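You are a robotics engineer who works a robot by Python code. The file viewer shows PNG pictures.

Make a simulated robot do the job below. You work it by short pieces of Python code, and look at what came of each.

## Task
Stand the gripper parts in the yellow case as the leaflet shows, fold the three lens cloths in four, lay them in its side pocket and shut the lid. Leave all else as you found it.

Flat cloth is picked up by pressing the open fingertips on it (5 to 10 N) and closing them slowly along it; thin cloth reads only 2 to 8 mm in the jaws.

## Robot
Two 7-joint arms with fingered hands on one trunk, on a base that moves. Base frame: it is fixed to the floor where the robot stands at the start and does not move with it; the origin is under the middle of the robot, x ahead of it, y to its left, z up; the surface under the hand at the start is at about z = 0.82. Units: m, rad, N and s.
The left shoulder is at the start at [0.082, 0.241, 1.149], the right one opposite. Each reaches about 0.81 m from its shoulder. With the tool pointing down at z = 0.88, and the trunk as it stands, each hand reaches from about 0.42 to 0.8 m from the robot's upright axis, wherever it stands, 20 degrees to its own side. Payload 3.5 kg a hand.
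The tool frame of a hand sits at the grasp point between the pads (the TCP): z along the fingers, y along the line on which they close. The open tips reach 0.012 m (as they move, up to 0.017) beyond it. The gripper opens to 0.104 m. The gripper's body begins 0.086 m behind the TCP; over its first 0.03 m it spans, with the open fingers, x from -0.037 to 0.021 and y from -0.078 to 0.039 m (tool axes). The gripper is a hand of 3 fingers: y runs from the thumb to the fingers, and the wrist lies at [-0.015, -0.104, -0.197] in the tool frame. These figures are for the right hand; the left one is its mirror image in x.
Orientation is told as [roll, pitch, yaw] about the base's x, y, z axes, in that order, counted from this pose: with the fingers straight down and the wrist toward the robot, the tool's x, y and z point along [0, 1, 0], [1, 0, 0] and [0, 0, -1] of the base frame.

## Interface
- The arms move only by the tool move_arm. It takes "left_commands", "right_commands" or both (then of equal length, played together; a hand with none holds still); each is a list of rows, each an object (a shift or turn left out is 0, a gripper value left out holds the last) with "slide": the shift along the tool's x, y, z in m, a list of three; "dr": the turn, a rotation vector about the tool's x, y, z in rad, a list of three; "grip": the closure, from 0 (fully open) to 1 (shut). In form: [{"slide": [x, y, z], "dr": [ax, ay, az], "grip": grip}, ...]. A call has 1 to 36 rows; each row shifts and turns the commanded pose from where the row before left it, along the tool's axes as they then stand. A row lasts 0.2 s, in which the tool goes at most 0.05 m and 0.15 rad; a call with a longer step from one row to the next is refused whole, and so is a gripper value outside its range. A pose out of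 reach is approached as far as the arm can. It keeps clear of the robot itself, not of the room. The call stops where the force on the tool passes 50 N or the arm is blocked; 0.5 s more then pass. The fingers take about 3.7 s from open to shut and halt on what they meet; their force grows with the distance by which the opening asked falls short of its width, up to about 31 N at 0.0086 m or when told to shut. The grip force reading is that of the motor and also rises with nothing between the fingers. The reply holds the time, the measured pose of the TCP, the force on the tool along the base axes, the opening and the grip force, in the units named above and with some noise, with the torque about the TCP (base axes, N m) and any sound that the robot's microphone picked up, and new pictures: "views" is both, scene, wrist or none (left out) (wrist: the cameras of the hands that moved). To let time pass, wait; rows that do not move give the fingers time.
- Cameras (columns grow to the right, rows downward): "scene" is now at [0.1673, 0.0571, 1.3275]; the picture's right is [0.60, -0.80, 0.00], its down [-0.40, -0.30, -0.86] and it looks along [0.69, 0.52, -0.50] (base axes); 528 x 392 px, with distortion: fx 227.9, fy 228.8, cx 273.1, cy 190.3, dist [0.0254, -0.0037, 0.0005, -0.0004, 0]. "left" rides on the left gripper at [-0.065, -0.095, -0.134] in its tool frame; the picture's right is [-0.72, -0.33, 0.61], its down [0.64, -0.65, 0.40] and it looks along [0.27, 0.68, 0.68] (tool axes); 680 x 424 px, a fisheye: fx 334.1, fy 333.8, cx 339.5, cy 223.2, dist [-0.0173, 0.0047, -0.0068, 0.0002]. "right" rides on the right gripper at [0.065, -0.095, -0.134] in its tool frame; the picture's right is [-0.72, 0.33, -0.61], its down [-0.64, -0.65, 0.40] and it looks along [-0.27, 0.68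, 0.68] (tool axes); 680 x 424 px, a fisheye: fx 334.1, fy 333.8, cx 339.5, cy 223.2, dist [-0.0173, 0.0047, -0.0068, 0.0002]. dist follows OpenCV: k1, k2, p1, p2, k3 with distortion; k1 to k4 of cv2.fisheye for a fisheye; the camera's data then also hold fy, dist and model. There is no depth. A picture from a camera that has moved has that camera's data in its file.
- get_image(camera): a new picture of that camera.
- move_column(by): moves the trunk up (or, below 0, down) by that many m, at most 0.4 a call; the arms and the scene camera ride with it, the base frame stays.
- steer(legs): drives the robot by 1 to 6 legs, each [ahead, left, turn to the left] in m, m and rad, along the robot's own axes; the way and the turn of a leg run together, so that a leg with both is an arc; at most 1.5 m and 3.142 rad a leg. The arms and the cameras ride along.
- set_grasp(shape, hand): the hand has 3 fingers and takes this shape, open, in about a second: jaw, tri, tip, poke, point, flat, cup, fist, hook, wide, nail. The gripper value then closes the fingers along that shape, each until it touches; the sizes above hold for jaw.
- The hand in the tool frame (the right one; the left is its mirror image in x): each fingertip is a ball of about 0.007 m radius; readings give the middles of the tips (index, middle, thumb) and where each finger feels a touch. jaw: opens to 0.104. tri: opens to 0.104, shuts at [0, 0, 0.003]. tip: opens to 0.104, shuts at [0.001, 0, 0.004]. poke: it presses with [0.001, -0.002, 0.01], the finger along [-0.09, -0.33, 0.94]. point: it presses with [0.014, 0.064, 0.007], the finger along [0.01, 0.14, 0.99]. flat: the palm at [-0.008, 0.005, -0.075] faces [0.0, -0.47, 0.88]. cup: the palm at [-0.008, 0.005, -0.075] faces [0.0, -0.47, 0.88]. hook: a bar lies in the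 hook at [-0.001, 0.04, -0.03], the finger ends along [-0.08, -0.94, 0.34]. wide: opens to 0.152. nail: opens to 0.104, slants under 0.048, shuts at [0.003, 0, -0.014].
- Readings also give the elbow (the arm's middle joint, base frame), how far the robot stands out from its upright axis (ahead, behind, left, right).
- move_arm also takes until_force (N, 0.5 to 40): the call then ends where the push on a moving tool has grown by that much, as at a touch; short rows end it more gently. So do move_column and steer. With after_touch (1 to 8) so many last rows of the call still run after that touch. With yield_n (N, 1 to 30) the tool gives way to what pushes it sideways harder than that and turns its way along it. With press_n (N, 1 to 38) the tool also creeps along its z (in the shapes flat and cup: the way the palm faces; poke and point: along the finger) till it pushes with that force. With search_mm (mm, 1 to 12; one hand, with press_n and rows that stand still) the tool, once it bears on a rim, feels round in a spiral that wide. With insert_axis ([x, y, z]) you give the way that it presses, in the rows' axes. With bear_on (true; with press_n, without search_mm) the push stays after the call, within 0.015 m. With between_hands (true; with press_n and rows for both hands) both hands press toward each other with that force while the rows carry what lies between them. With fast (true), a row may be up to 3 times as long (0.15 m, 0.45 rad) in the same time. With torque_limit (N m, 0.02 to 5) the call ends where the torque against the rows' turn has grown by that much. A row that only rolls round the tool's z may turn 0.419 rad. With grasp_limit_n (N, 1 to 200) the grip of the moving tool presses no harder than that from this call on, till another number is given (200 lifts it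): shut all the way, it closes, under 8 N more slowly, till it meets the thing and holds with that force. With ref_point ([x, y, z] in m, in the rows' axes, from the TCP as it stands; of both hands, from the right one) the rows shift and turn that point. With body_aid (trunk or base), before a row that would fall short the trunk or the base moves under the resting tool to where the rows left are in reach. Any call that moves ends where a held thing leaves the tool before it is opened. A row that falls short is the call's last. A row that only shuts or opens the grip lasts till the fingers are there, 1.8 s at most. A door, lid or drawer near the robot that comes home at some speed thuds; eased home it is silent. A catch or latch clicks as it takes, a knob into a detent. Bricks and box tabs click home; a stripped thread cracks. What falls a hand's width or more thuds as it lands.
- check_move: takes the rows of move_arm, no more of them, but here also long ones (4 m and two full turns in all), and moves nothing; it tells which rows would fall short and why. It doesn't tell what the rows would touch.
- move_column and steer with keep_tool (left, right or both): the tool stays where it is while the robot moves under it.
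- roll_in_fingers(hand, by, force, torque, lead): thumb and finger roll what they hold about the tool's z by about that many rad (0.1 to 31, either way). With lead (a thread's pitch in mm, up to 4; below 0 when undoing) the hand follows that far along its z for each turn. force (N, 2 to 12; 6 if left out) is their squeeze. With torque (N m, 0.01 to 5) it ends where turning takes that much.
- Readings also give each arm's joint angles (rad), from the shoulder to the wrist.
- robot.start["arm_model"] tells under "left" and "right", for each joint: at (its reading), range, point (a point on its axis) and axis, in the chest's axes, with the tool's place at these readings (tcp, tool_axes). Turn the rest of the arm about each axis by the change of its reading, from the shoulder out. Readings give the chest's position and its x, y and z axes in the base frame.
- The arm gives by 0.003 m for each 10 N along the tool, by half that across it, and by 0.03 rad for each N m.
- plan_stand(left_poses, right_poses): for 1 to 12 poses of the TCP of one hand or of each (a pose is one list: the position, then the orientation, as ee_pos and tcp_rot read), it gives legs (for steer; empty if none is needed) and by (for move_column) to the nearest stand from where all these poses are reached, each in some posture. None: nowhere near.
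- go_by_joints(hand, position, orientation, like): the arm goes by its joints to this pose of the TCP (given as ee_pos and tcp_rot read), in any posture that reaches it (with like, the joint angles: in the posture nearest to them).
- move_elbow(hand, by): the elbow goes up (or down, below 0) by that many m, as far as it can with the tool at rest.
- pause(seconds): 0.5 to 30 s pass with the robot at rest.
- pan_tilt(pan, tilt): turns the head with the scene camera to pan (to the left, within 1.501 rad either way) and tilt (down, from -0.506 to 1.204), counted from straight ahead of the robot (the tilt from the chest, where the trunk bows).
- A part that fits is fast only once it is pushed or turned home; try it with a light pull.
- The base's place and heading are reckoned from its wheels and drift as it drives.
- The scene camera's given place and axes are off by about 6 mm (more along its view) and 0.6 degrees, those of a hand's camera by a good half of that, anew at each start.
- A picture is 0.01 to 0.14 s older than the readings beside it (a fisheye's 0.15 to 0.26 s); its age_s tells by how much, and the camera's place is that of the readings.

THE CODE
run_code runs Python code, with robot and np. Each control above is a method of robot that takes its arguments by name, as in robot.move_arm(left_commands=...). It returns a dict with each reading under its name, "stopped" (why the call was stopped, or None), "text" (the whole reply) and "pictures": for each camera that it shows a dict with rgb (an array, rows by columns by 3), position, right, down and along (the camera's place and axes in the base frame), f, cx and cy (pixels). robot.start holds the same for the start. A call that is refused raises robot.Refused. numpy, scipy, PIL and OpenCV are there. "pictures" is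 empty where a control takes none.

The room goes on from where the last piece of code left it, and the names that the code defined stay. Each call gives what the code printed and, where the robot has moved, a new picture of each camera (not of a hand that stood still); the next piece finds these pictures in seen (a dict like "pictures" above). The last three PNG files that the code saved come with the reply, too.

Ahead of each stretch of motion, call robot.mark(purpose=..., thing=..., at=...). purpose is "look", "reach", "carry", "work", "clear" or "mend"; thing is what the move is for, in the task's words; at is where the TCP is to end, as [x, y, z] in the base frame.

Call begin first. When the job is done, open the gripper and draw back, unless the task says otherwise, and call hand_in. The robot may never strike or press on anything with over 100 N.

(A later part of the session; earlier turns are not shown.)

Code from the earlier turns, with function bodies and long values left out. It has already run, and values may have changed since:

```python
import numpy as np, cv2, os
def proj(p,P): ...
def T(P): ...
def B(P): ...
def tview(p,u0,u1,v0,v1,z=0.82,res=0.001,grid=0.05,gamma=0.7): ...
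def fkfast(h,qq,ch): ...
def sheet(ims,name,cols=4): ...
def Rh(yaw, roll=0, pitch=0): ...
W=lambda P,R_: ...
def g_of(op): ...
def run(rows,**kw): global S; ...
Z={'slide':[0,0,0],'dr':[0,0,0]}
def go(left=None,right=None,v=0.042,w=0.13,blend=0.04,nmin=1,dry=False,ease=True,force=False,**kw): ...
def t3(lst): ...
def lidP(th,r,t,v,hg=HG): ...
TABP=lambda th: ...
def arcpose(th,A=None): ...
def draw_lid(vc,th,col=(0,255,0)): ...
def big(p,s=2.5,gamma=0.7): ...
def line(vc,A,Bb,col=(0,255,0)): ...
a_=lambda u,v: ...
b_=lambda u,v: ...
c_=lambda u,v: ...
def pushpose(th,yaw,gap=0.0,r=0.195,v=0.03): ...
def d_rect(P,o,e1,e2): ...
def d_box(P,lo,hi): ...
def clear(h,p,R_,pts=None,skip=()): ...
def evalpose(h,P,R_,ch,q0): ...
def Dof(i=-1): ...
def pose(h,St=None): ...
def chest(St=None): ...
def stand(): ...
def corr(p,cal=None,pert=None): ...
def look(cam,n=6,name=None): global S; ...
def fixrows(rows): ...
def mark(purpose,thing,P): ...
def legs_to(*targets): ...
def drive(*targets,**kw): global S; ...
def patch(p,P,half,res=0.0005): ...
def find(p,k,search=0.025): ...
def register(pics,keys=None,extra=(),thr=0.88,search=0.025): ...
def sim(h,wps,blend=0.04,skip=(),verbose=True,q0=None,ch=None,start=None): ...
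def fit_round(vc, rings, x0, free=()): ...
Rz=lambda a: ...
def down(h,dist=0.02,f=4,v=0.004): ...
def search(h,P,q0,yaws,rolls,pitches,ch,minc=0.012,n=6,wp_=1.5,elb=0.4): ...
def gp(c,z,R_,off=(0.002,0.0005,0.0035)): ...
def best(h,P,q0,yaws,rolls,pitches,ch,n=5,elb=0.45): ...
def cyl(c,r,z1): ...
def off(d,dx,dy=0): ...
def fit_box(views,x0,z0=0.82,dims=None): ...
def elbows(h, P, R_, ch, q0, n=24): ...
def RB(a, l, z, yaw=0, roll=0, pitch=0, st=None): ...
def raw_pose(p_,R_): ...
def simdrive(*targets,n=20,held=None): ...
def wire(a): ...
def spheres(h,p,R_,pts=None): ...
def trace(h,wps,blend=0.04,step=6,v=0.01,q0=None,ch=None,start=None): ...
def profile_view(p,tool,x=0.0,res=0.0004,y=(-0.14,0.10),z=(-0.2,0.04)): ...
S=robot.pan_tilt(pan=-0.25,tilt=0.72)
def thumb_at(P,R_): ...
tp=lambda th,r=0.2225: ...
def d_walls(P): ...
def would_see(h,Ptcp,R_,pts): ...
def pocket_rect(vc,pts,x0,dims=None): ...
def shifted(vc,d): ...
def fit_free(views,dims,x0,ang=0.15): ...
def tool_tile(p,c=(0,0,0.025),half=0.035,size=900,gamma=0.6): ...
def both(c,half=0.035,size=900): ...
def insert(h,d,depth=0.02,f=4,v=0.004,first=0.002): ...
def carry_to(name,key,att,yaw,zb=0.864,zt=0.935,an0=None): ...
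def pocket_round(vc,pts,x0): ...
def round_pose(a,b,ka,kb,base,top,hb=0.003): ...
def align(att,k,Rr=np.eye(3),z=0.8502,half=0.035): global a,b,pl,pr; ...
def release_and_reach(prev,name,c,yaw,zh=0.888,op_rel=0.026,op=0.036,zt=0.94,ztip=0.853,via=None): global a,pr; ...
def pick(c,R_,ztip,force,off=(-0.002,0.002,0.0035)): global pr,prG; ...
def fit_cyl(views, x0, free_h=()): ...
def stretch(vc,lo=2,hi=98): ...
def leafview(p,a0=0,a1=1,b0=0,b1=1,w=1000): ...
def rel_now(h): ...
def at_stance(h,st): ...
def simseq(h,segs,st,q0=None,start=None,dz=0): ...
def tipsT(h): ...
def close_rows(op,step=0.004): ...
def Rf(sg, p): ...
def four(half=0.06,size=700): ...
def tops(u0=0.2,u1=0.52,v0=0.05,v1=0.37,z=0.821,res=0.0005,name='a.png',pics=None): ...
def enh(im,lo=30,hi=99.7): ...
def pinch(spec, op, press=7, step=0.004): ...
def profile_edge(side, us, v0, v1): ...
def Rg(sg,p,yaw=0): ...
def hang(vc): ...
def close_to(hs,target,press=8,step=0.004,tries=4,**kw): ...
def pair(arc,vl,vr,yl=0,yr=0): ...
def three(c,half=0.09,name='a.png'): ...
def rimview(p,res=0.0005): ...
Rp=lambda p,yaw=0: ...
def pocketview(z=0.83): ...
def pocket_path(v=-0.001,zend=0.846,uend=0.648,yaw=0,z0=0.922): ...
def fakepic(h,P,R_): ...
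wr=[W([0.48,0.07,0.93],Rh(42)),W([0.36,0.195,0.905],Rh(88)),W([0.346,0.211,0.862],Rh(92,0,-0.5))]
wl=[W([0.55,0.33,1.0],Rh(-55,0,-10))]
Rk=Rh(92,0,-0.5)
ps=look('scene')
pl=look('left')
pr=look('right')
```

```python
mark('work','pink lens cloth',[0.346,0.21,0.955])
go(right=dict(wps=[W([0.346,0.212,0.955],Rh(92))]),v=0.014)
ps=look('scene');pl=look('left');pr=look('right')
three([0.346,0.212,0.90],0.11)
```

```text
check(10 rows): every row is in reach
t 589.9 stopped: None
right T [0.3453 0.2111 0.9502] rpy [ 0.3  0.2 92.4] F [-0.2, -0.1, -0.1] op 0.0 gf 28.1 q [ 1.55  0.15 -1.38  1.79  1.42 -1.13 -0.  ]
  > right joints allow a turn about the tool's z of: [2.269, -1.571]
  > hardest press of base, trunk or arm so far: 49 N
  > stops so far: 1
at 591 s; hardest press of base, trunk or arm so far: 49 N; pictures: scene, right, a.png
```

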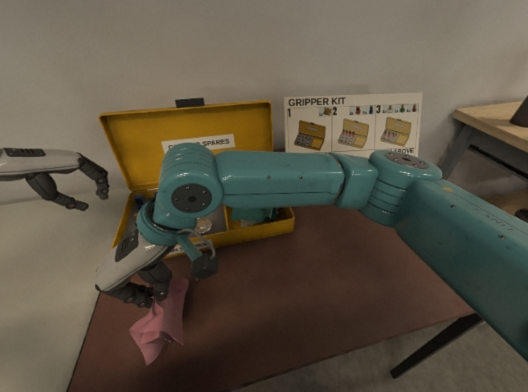

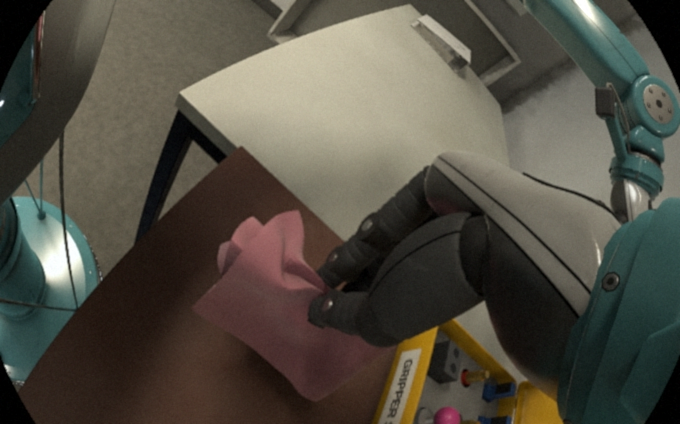

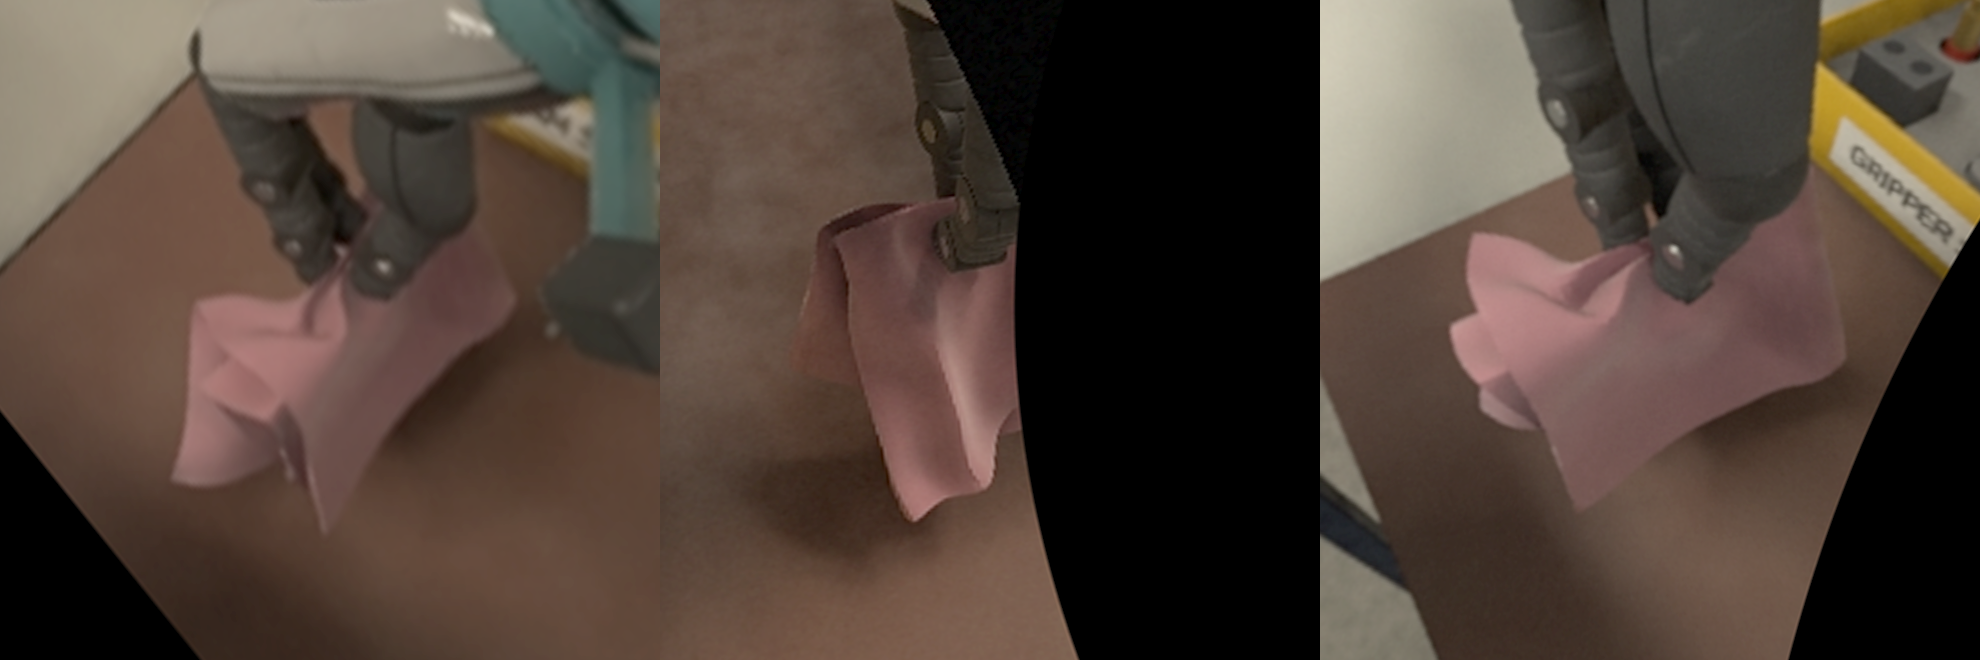

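```python
mark('carry','pink lens cloth',[0.452,-0.002,0.952])
wr=[W([0.385,0.09,0.955],Rh(42)),W([0.452,-0.002,0.952],Rp(5))]
sim('right',wr,blend=0.04)
go(right=dict(wps=wr),v=0.022,w=0.13,blend=0.04)
ps=look('scene');pl=look('left');pr=look('right')
three([0.452,0.0,0.90],0.11)
```

```text
sim err 0.000 mg 0.31 [ 1.58  0.57 -1.36  2.09  0.95 -1.68  1.42] {}
check(14 rows): every row is in reach
t 593.8 stopped: None
right T [ 0.452  -0.002   0.9523] rpy [-0.4  5.2 -0.4] F [-0.5, 0.1, 0.2] op 0.0 gf 28.3 q [ 1.57  0.56 -1.36  2.08  0.95 -1.69  1.42]
  > right joints allow a turn about the tool's z of: [2.269, -3.84]
  > hardest press of base, trunk or arm so far: 49 N
  > stops so far: 1
at 595 s; hardest press of base, trunk or arm so far: 49 N; pictures: scene, right, a.png
```

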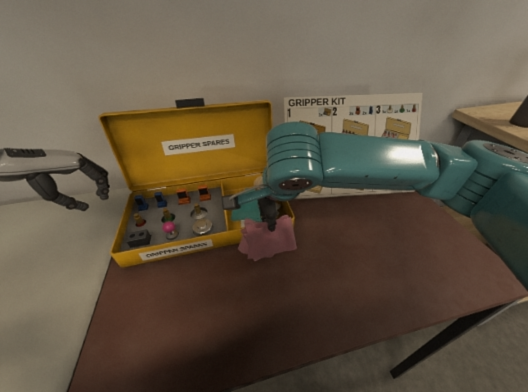

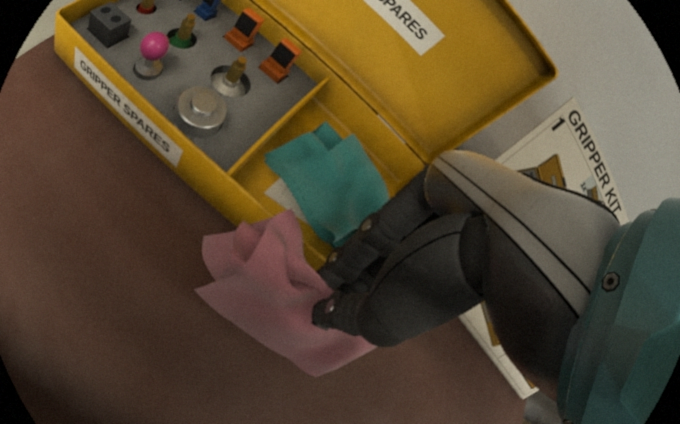

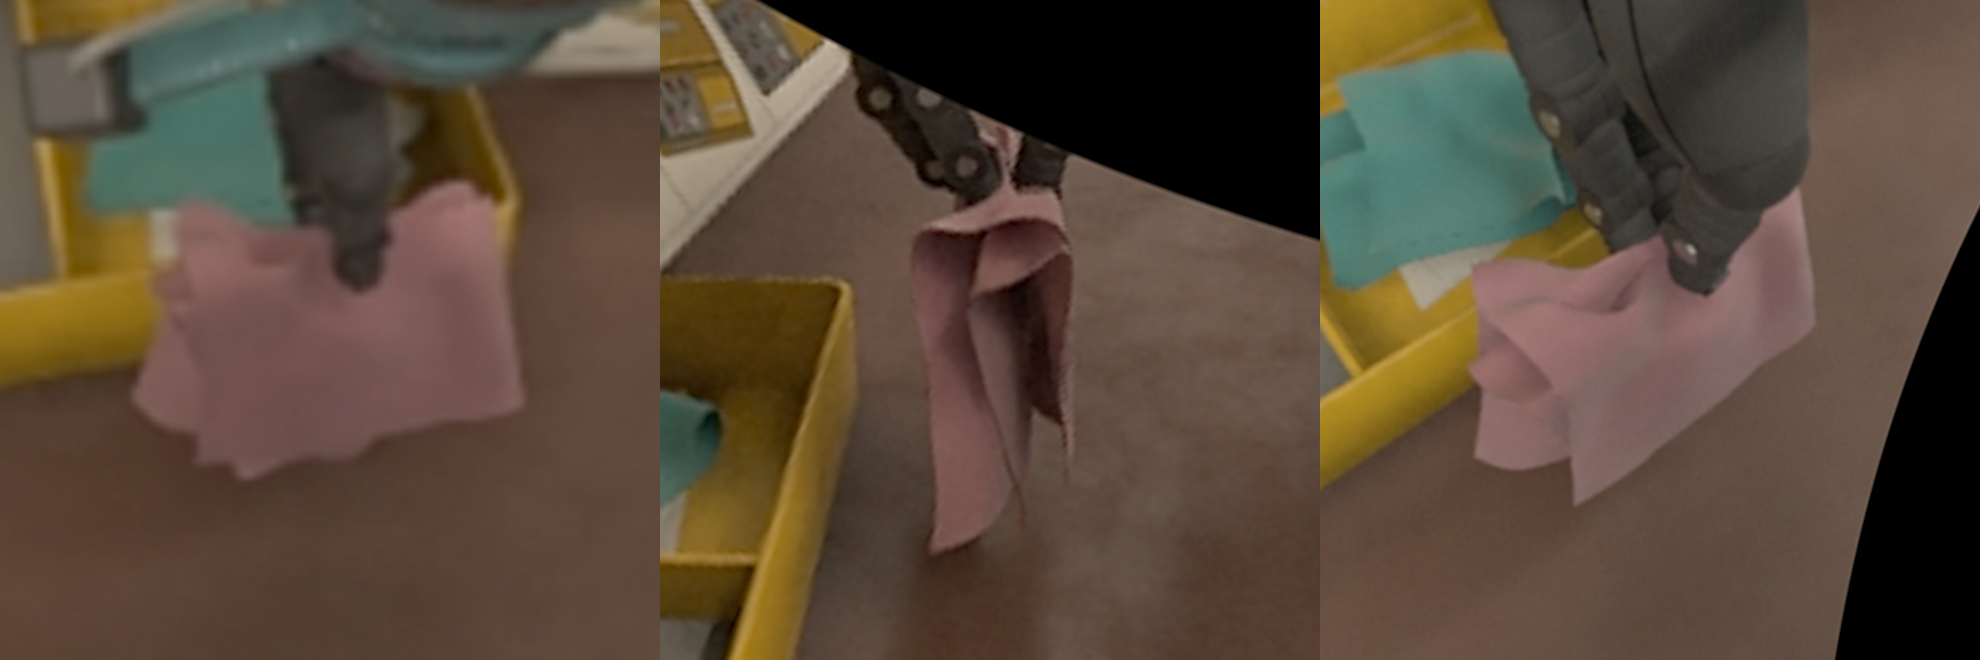

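```python
wps=pocket_path(v=-0.001,zend=0.872,uend=0.648,z0=0.932)
sim('right',wps,blend=0.012)
mark('carry','pink lens cloth',[0.648,-0.001,0.872])
go(right=dict(wps=wps),v=0.014,w=0.1,blend=0.012)
ps=look('scene');pl=look('left');pr=look('right')
pocketview(0.85)
```

```text
sim err 0.000 mg 0.35 [ 1.54  0.18 -1.39  0.9   0.99 -1.19  0.77] {'case': (0.03, 'thumb', [0.55, -0.0, 0.89]), 'lid': (0.03, 'finger', [0.65, -0.0, 0.87])}
check(17 rows): every row is in reach
t 598.5 stopped: None
right T [ 0.6481 -0.0005  0.8716] rpy [ 0.2  8.6 -0.1] F [-0.3, -0.3, 0.4] op 0.0 gf 28.2 q [ 1.54  0.18 -1.4   0.92  0.99 -1.18  0.79]
  > right joints allow a turn about the tool's z of: [0.698, -0.873]
  > hardest press of base, trunk or arm so far: 49 N
  > stops so far: 1
at 599 s; hardest press of base, trunk or arm so far: 49 N; pictures: scene, right, b.png, a.png
```

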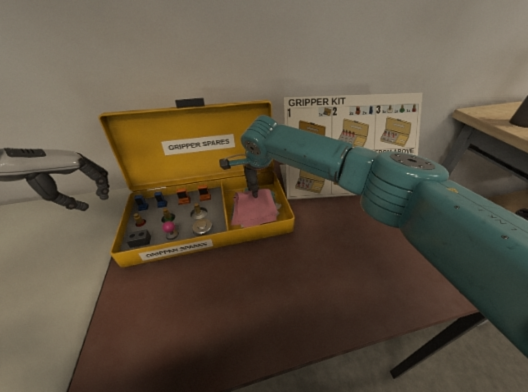

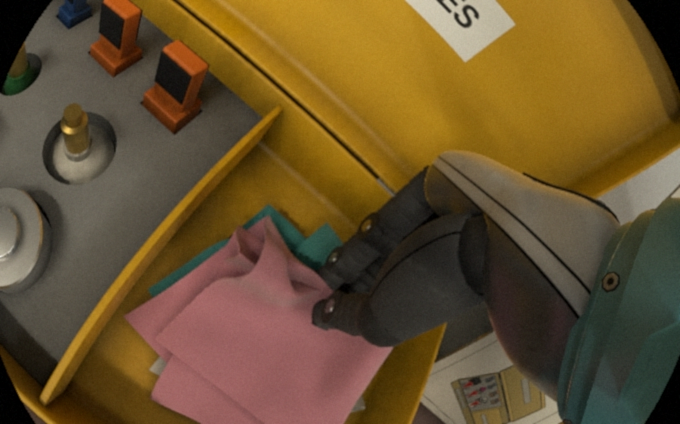

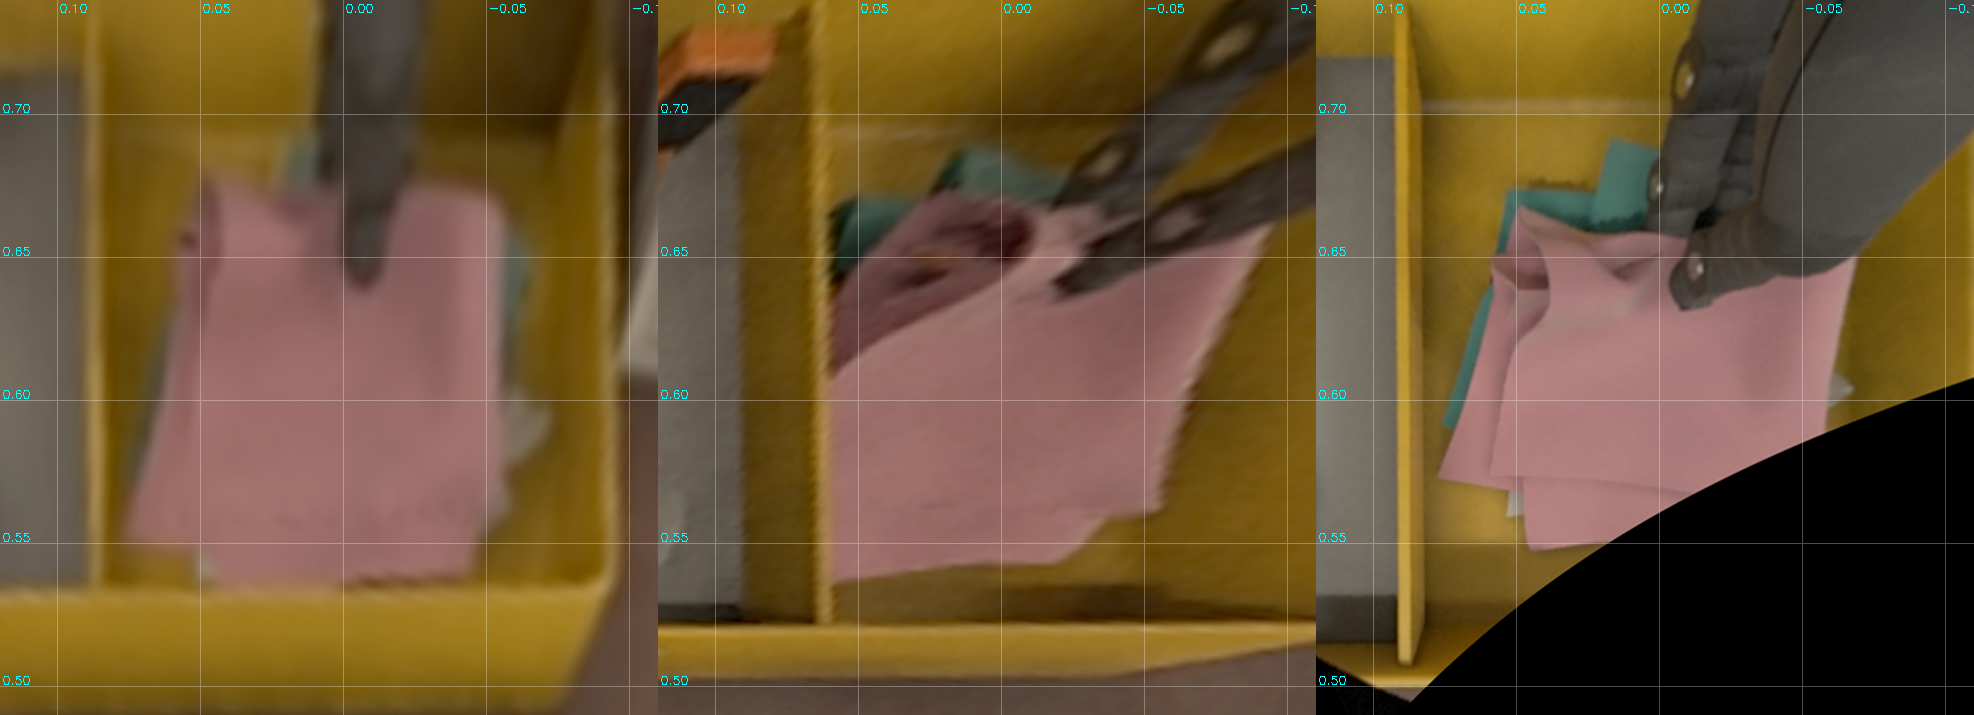

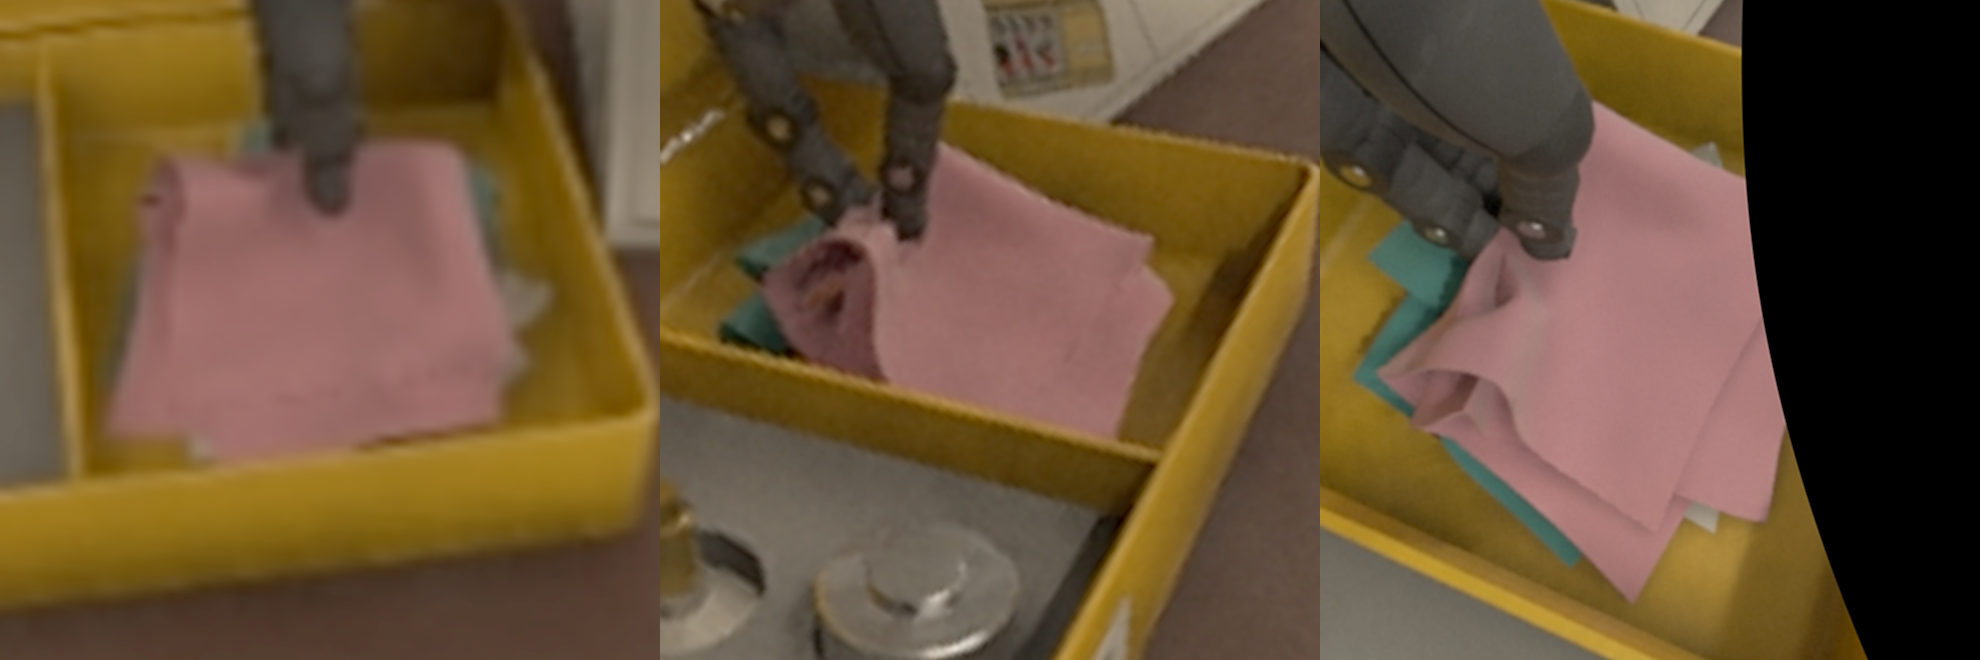

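```python
mark('clear','pink lens cloth',[0.648,-0.008,0.905])
go(right=dict(wps=[W([0.652,-0.001,0.874],Rp(8))],grip=g_of(0.026)),nmin=5)
go(right=dict(wps=[W([0.655,-0.001,0.893],Rp(7)),W([0.646,-0.010,0.91],Rp(2))],grip=g_of(0.014),gfrom=0.6),v=0.01,blend=0.008)
ps=look('scene');pl=look('left');pr=look('right')
pocketview(0.865)
```

```text
check(5 rows): every row is in reach
t 600.2 stopped: None
right T [ 0.6515 -0.0015  0.8741] rpy [ 0.   8.2 -0.1] F [-0.2, 0.0, 0.3] op 0.0277 gf 0.1 q [ 1.55  0.18 -1.4   0.9   0.99 -1.18  0.78]
  > right joints allow a turn about the tool's z of: [0.698, -0.698]
  > hardest press of base, trunk or arm so far: 49 N
  > stops so far: 1
check(6 rows): every row is in reach
t 601.9 stopped: None
right T [ 0.6464 -0.0097  0.9101] rpy [0.1 2.2 0.3] F [-0.2, -0.1, 0.3] op 0.0149 gf 0.0 q [ 1.57  0.3  -1.4   1.16  0.91 -1.22  0.91]
  > right joints allow a turn about the tool's z of: [0.873, -1.047]
  > hardest press of base, trunk or arm so far: 49 N
  > stops so far: 1
at 602 s; hardest press of base, trunk or arm so far: 49 N; pictures: scene, right, b.png, a.png
```

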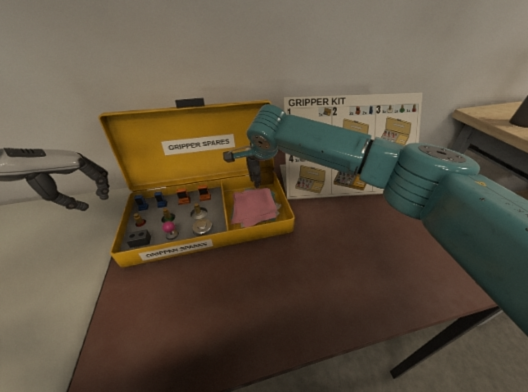

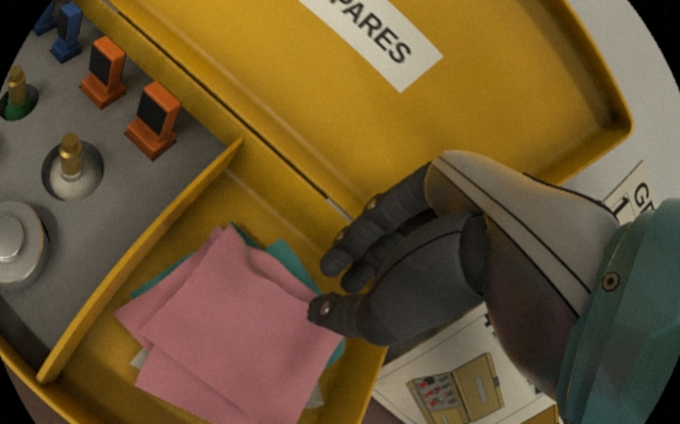

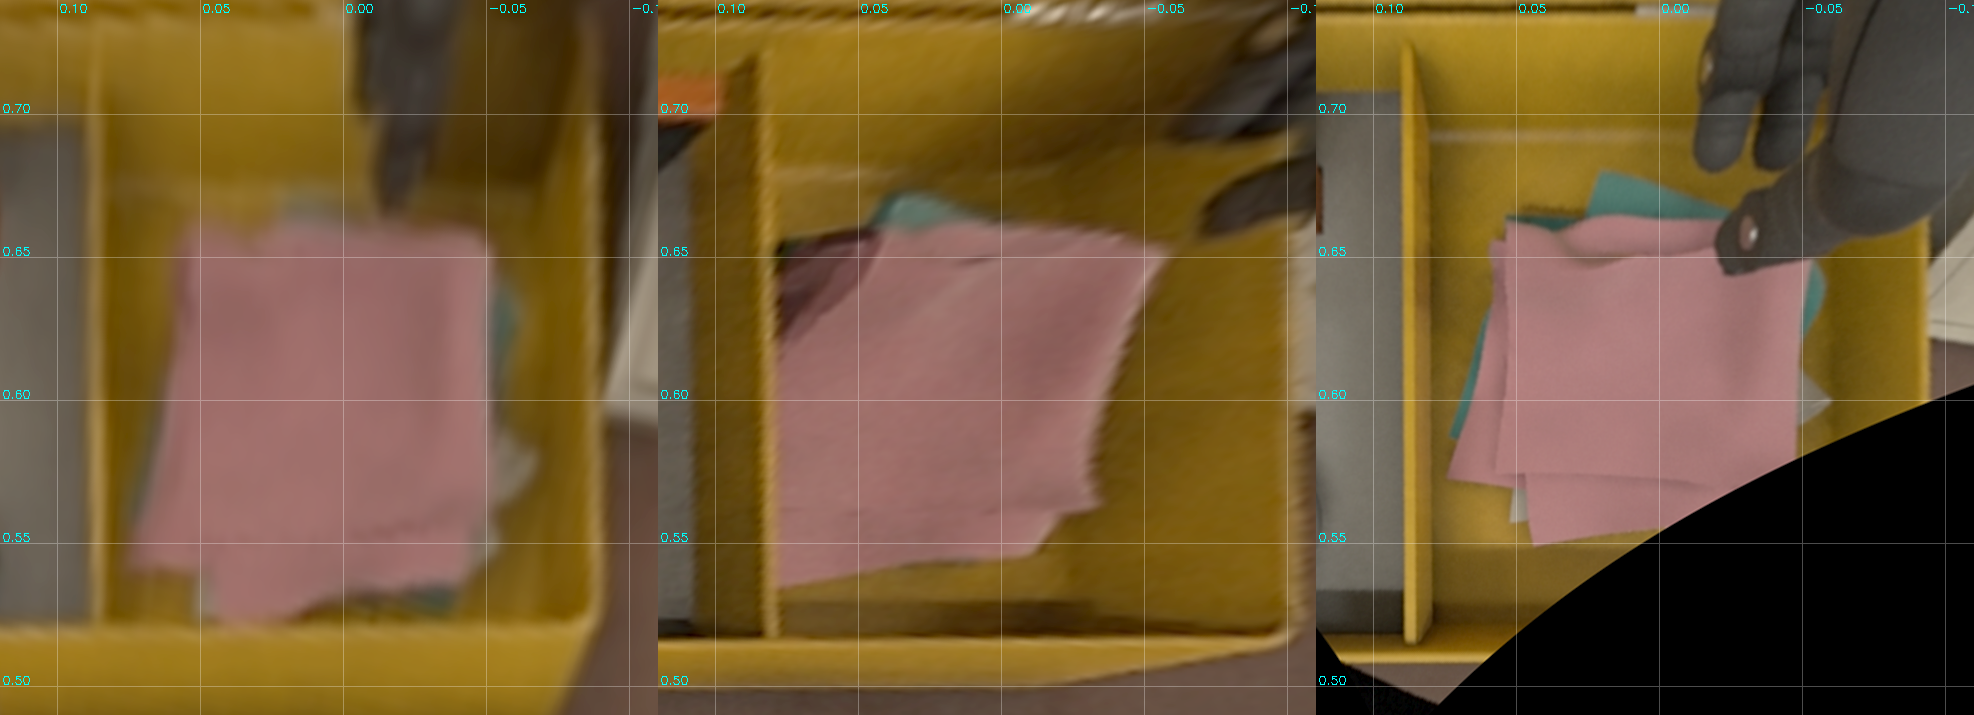

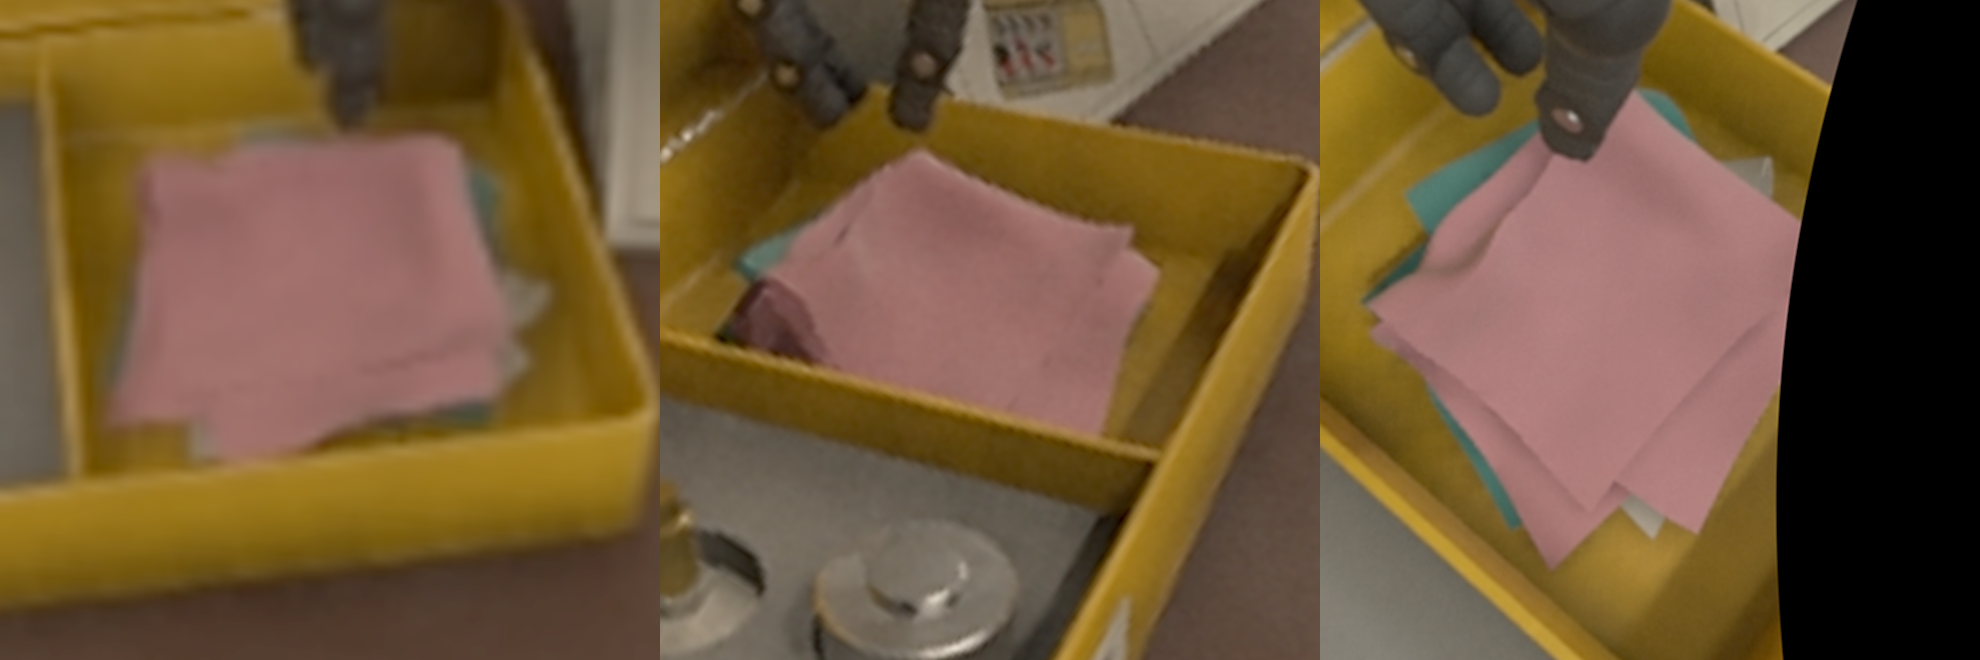

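```python
mark('work','pink lens cloth',[0.628,-0.004,0.85])
wps=[W([0.626,-0.004,0.893],Rp(-2)),W([0.628,-0.003,0.86],Rp(-3)),W([0.628,-0.003,0.838],Rp(-3))]
go(right=dict(wps=wps),v=0.006,blend=0.008,ease=False,until_force=4)
print(tipsT('right'))
p=T(pose('right')[0])
go(right=dict(wps=[W([p[0],p[1],0.892],Rp(-3)),W([0.63,-0.03,0.905],Rp(-3))]),v=0.016,blend=0.015)
ps=look('scene');pl=look('left');pr=look('right')
pocketview(0.865)
```

```text
check(14 rows): every row is in reach
t 606.2 stopped: stopped in row 14 (right hand): the force on the tool changed by as much as was asked; the commanded pose now lies on the row's line, as far along as the tool got
right T [ 0.6282 -0.0023  0.847 ] rpy [-0.3 -3.3  0. ] F [-0.9, -0.6, 2.2] op 0.016 gf 0.0 q [ 1.45  0.35 -1.48  1.31  0.68 -1.13  1.13]
  > right joints allow a turn about the tool's z of: [1.222, -1.396]
  > hardest press of base, trunk or arm so far: 49 N
  > stops so far: 1
  > stopped in row 14 (right hand): the force on the tool changed by as much as was asked; the commanded pose now lies on the row's line, as far along as the tool got
[[ 0.6422  0.004   0.8445]
 [ 0.6429 -0.0139  0.8435]
 [ 0.6133 -0.0025  0.8437]]
check(6 rows): every row is in reach
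t 608.0 stopped: None
right T [ 0.6298 -0.031   0.9042] rpy [ 0.3 -2.9  0. ] F [-0.5, -0.1, 0.4] op 0.0128 gf 0.0 q [ 1.52  0.45 -1.41  1.4   0.78 -1.2   1.04]
  > right joints allow a turn about the tool's z of: [1.222, -1.396]
  > hardest press of base, trunk or arm so far: 49 N
  > stops so far: 1
at 608 s; hardest press of base, trunk or arm so far: 49 N; pictures: scene, right, b.png, a.png
```

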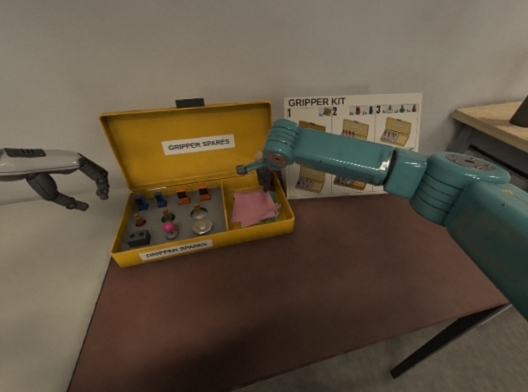

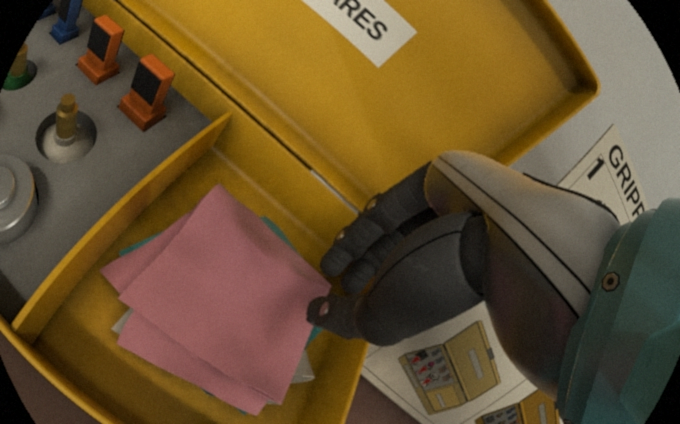

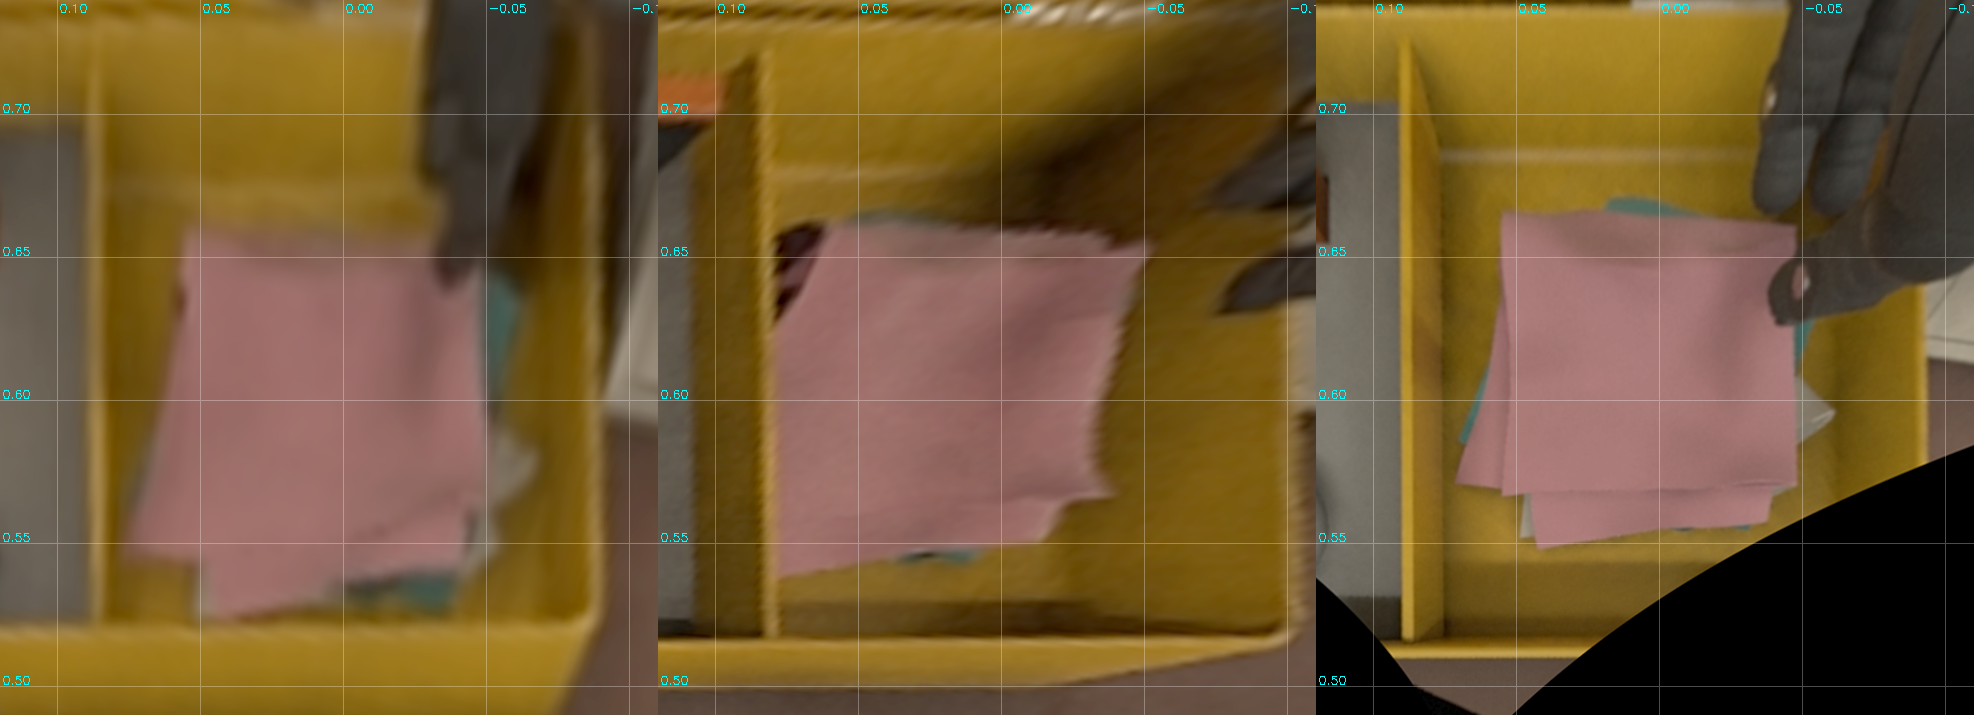

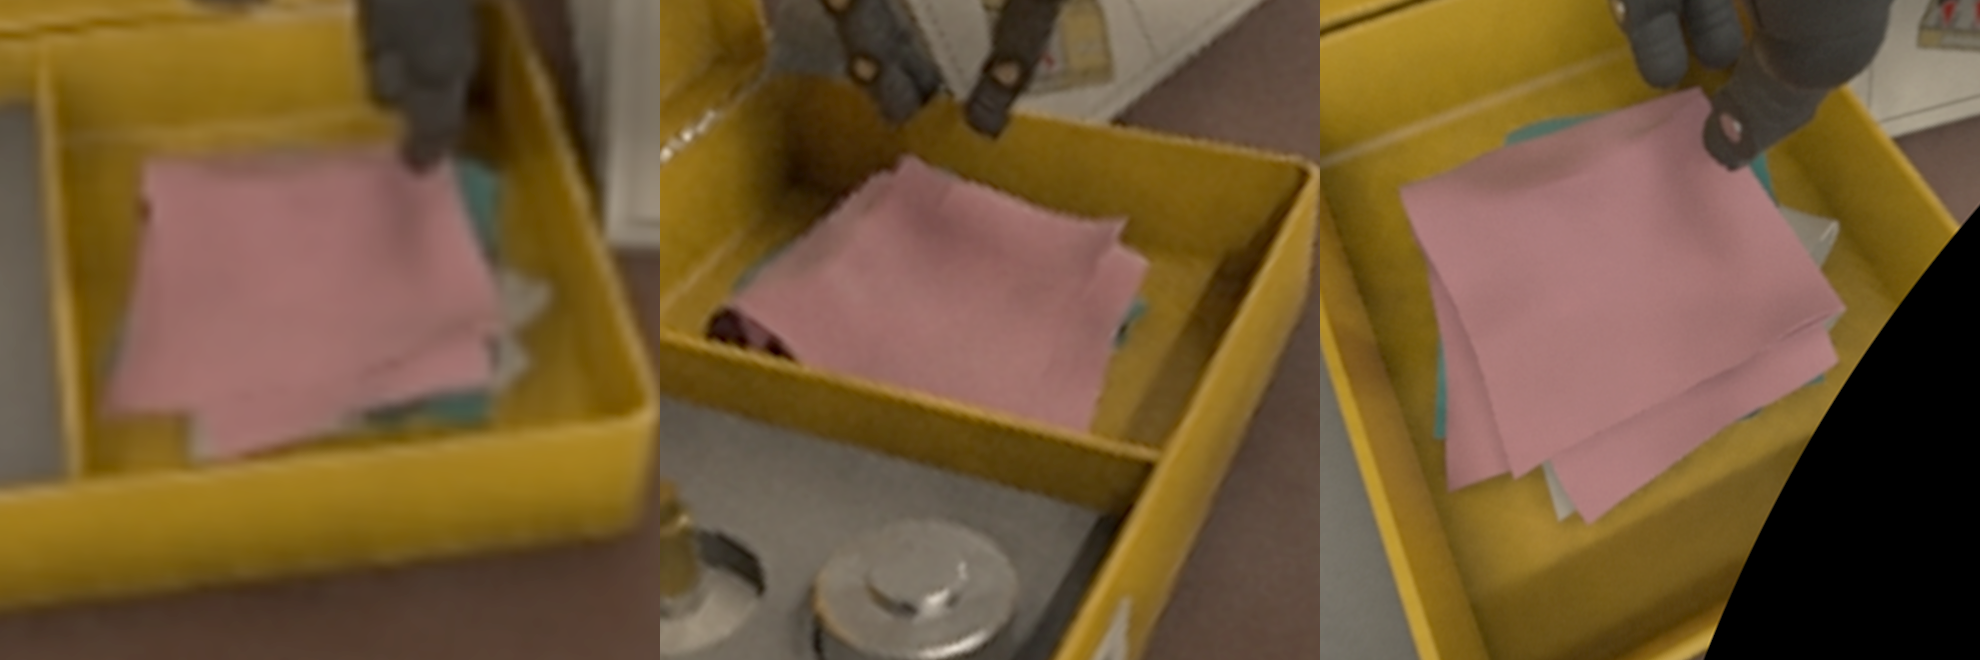

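```python
mark('work','pink lens cloth',[0.628,-0.033,0.85])
wps=[W([0.628,-0.033,0.865],Rp(-3)),W([0.628,-0.033,0.838],Rp(-3))]
go(right=dict(wps=wps),v=0.006,blend=0.008,ease=False,until_force=4)
print(tipsT('right'))
p=T(pose('right')[0])
mark('clear','pink lens cloth',[0.585,-0.05,0.935])
go(right=dict(wps=[W([p[0],p[1],0.90],Rp(-3)),W([0.585,-0.05,0.935],Rp(-3,5))]),v=0.02,blend=0.02)
ps=look('scene');pl=look('left');pr=look('right')
pocketview(0.86)
```

```text
check(12 rows): every row is in reach
t 611.7 stopped: stopped in row 12 (right hand): the force on the tool changed by as much as was asked; the commanded pose now lies on the row's line, as far along as the tool got
right T [ 0.6286 -0.0326  0.8481] rpy [-0.2 -2.8  0. ] F [-0.2, -0.4, 2.6] op 0.0153 gf 0.0 q [ 1.44  0.43 -1.45  1.35  0.7  -1.11  1.08]
  > right joints allow a turn about the tool's z of: [1.222, -1.396]
  > hardest press of base, trunk or arm so far: 49 N
  > stops so far: 1
  > stopped in row 12 (right hand): the force on the tool changed by as much as was asked; the commanded pose now lies on the row's line, as far along as the tool got
[[ 0.6425 -0.0263  0.8455]
 [ 0.6432 -0.0442  0.8445]
 [ 0.6134 -0.0319  0.8455]]
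check(7 rows): every row is in reach
t 613.6 stopped: None
right T [ 0.5845 -0.0504  0.9344] rpy [-0.1 -3.   4.9] F [-0.3, -0.3, 0.4] op 0.0153 gf 0.0 q [ 1.55  0.61 -1.38  1.68  0.83 -1.27  1.03]
  > right joints allow a turn about the tool's z of: [1.92, -1.92]
  > hardest press of base, trunk or arm so far: 49 N
  > stops so far: 1
at 614 s; hardest press of base, trunk or arm so far: 49 N; pictures: scene, right, b.png, a.png
```

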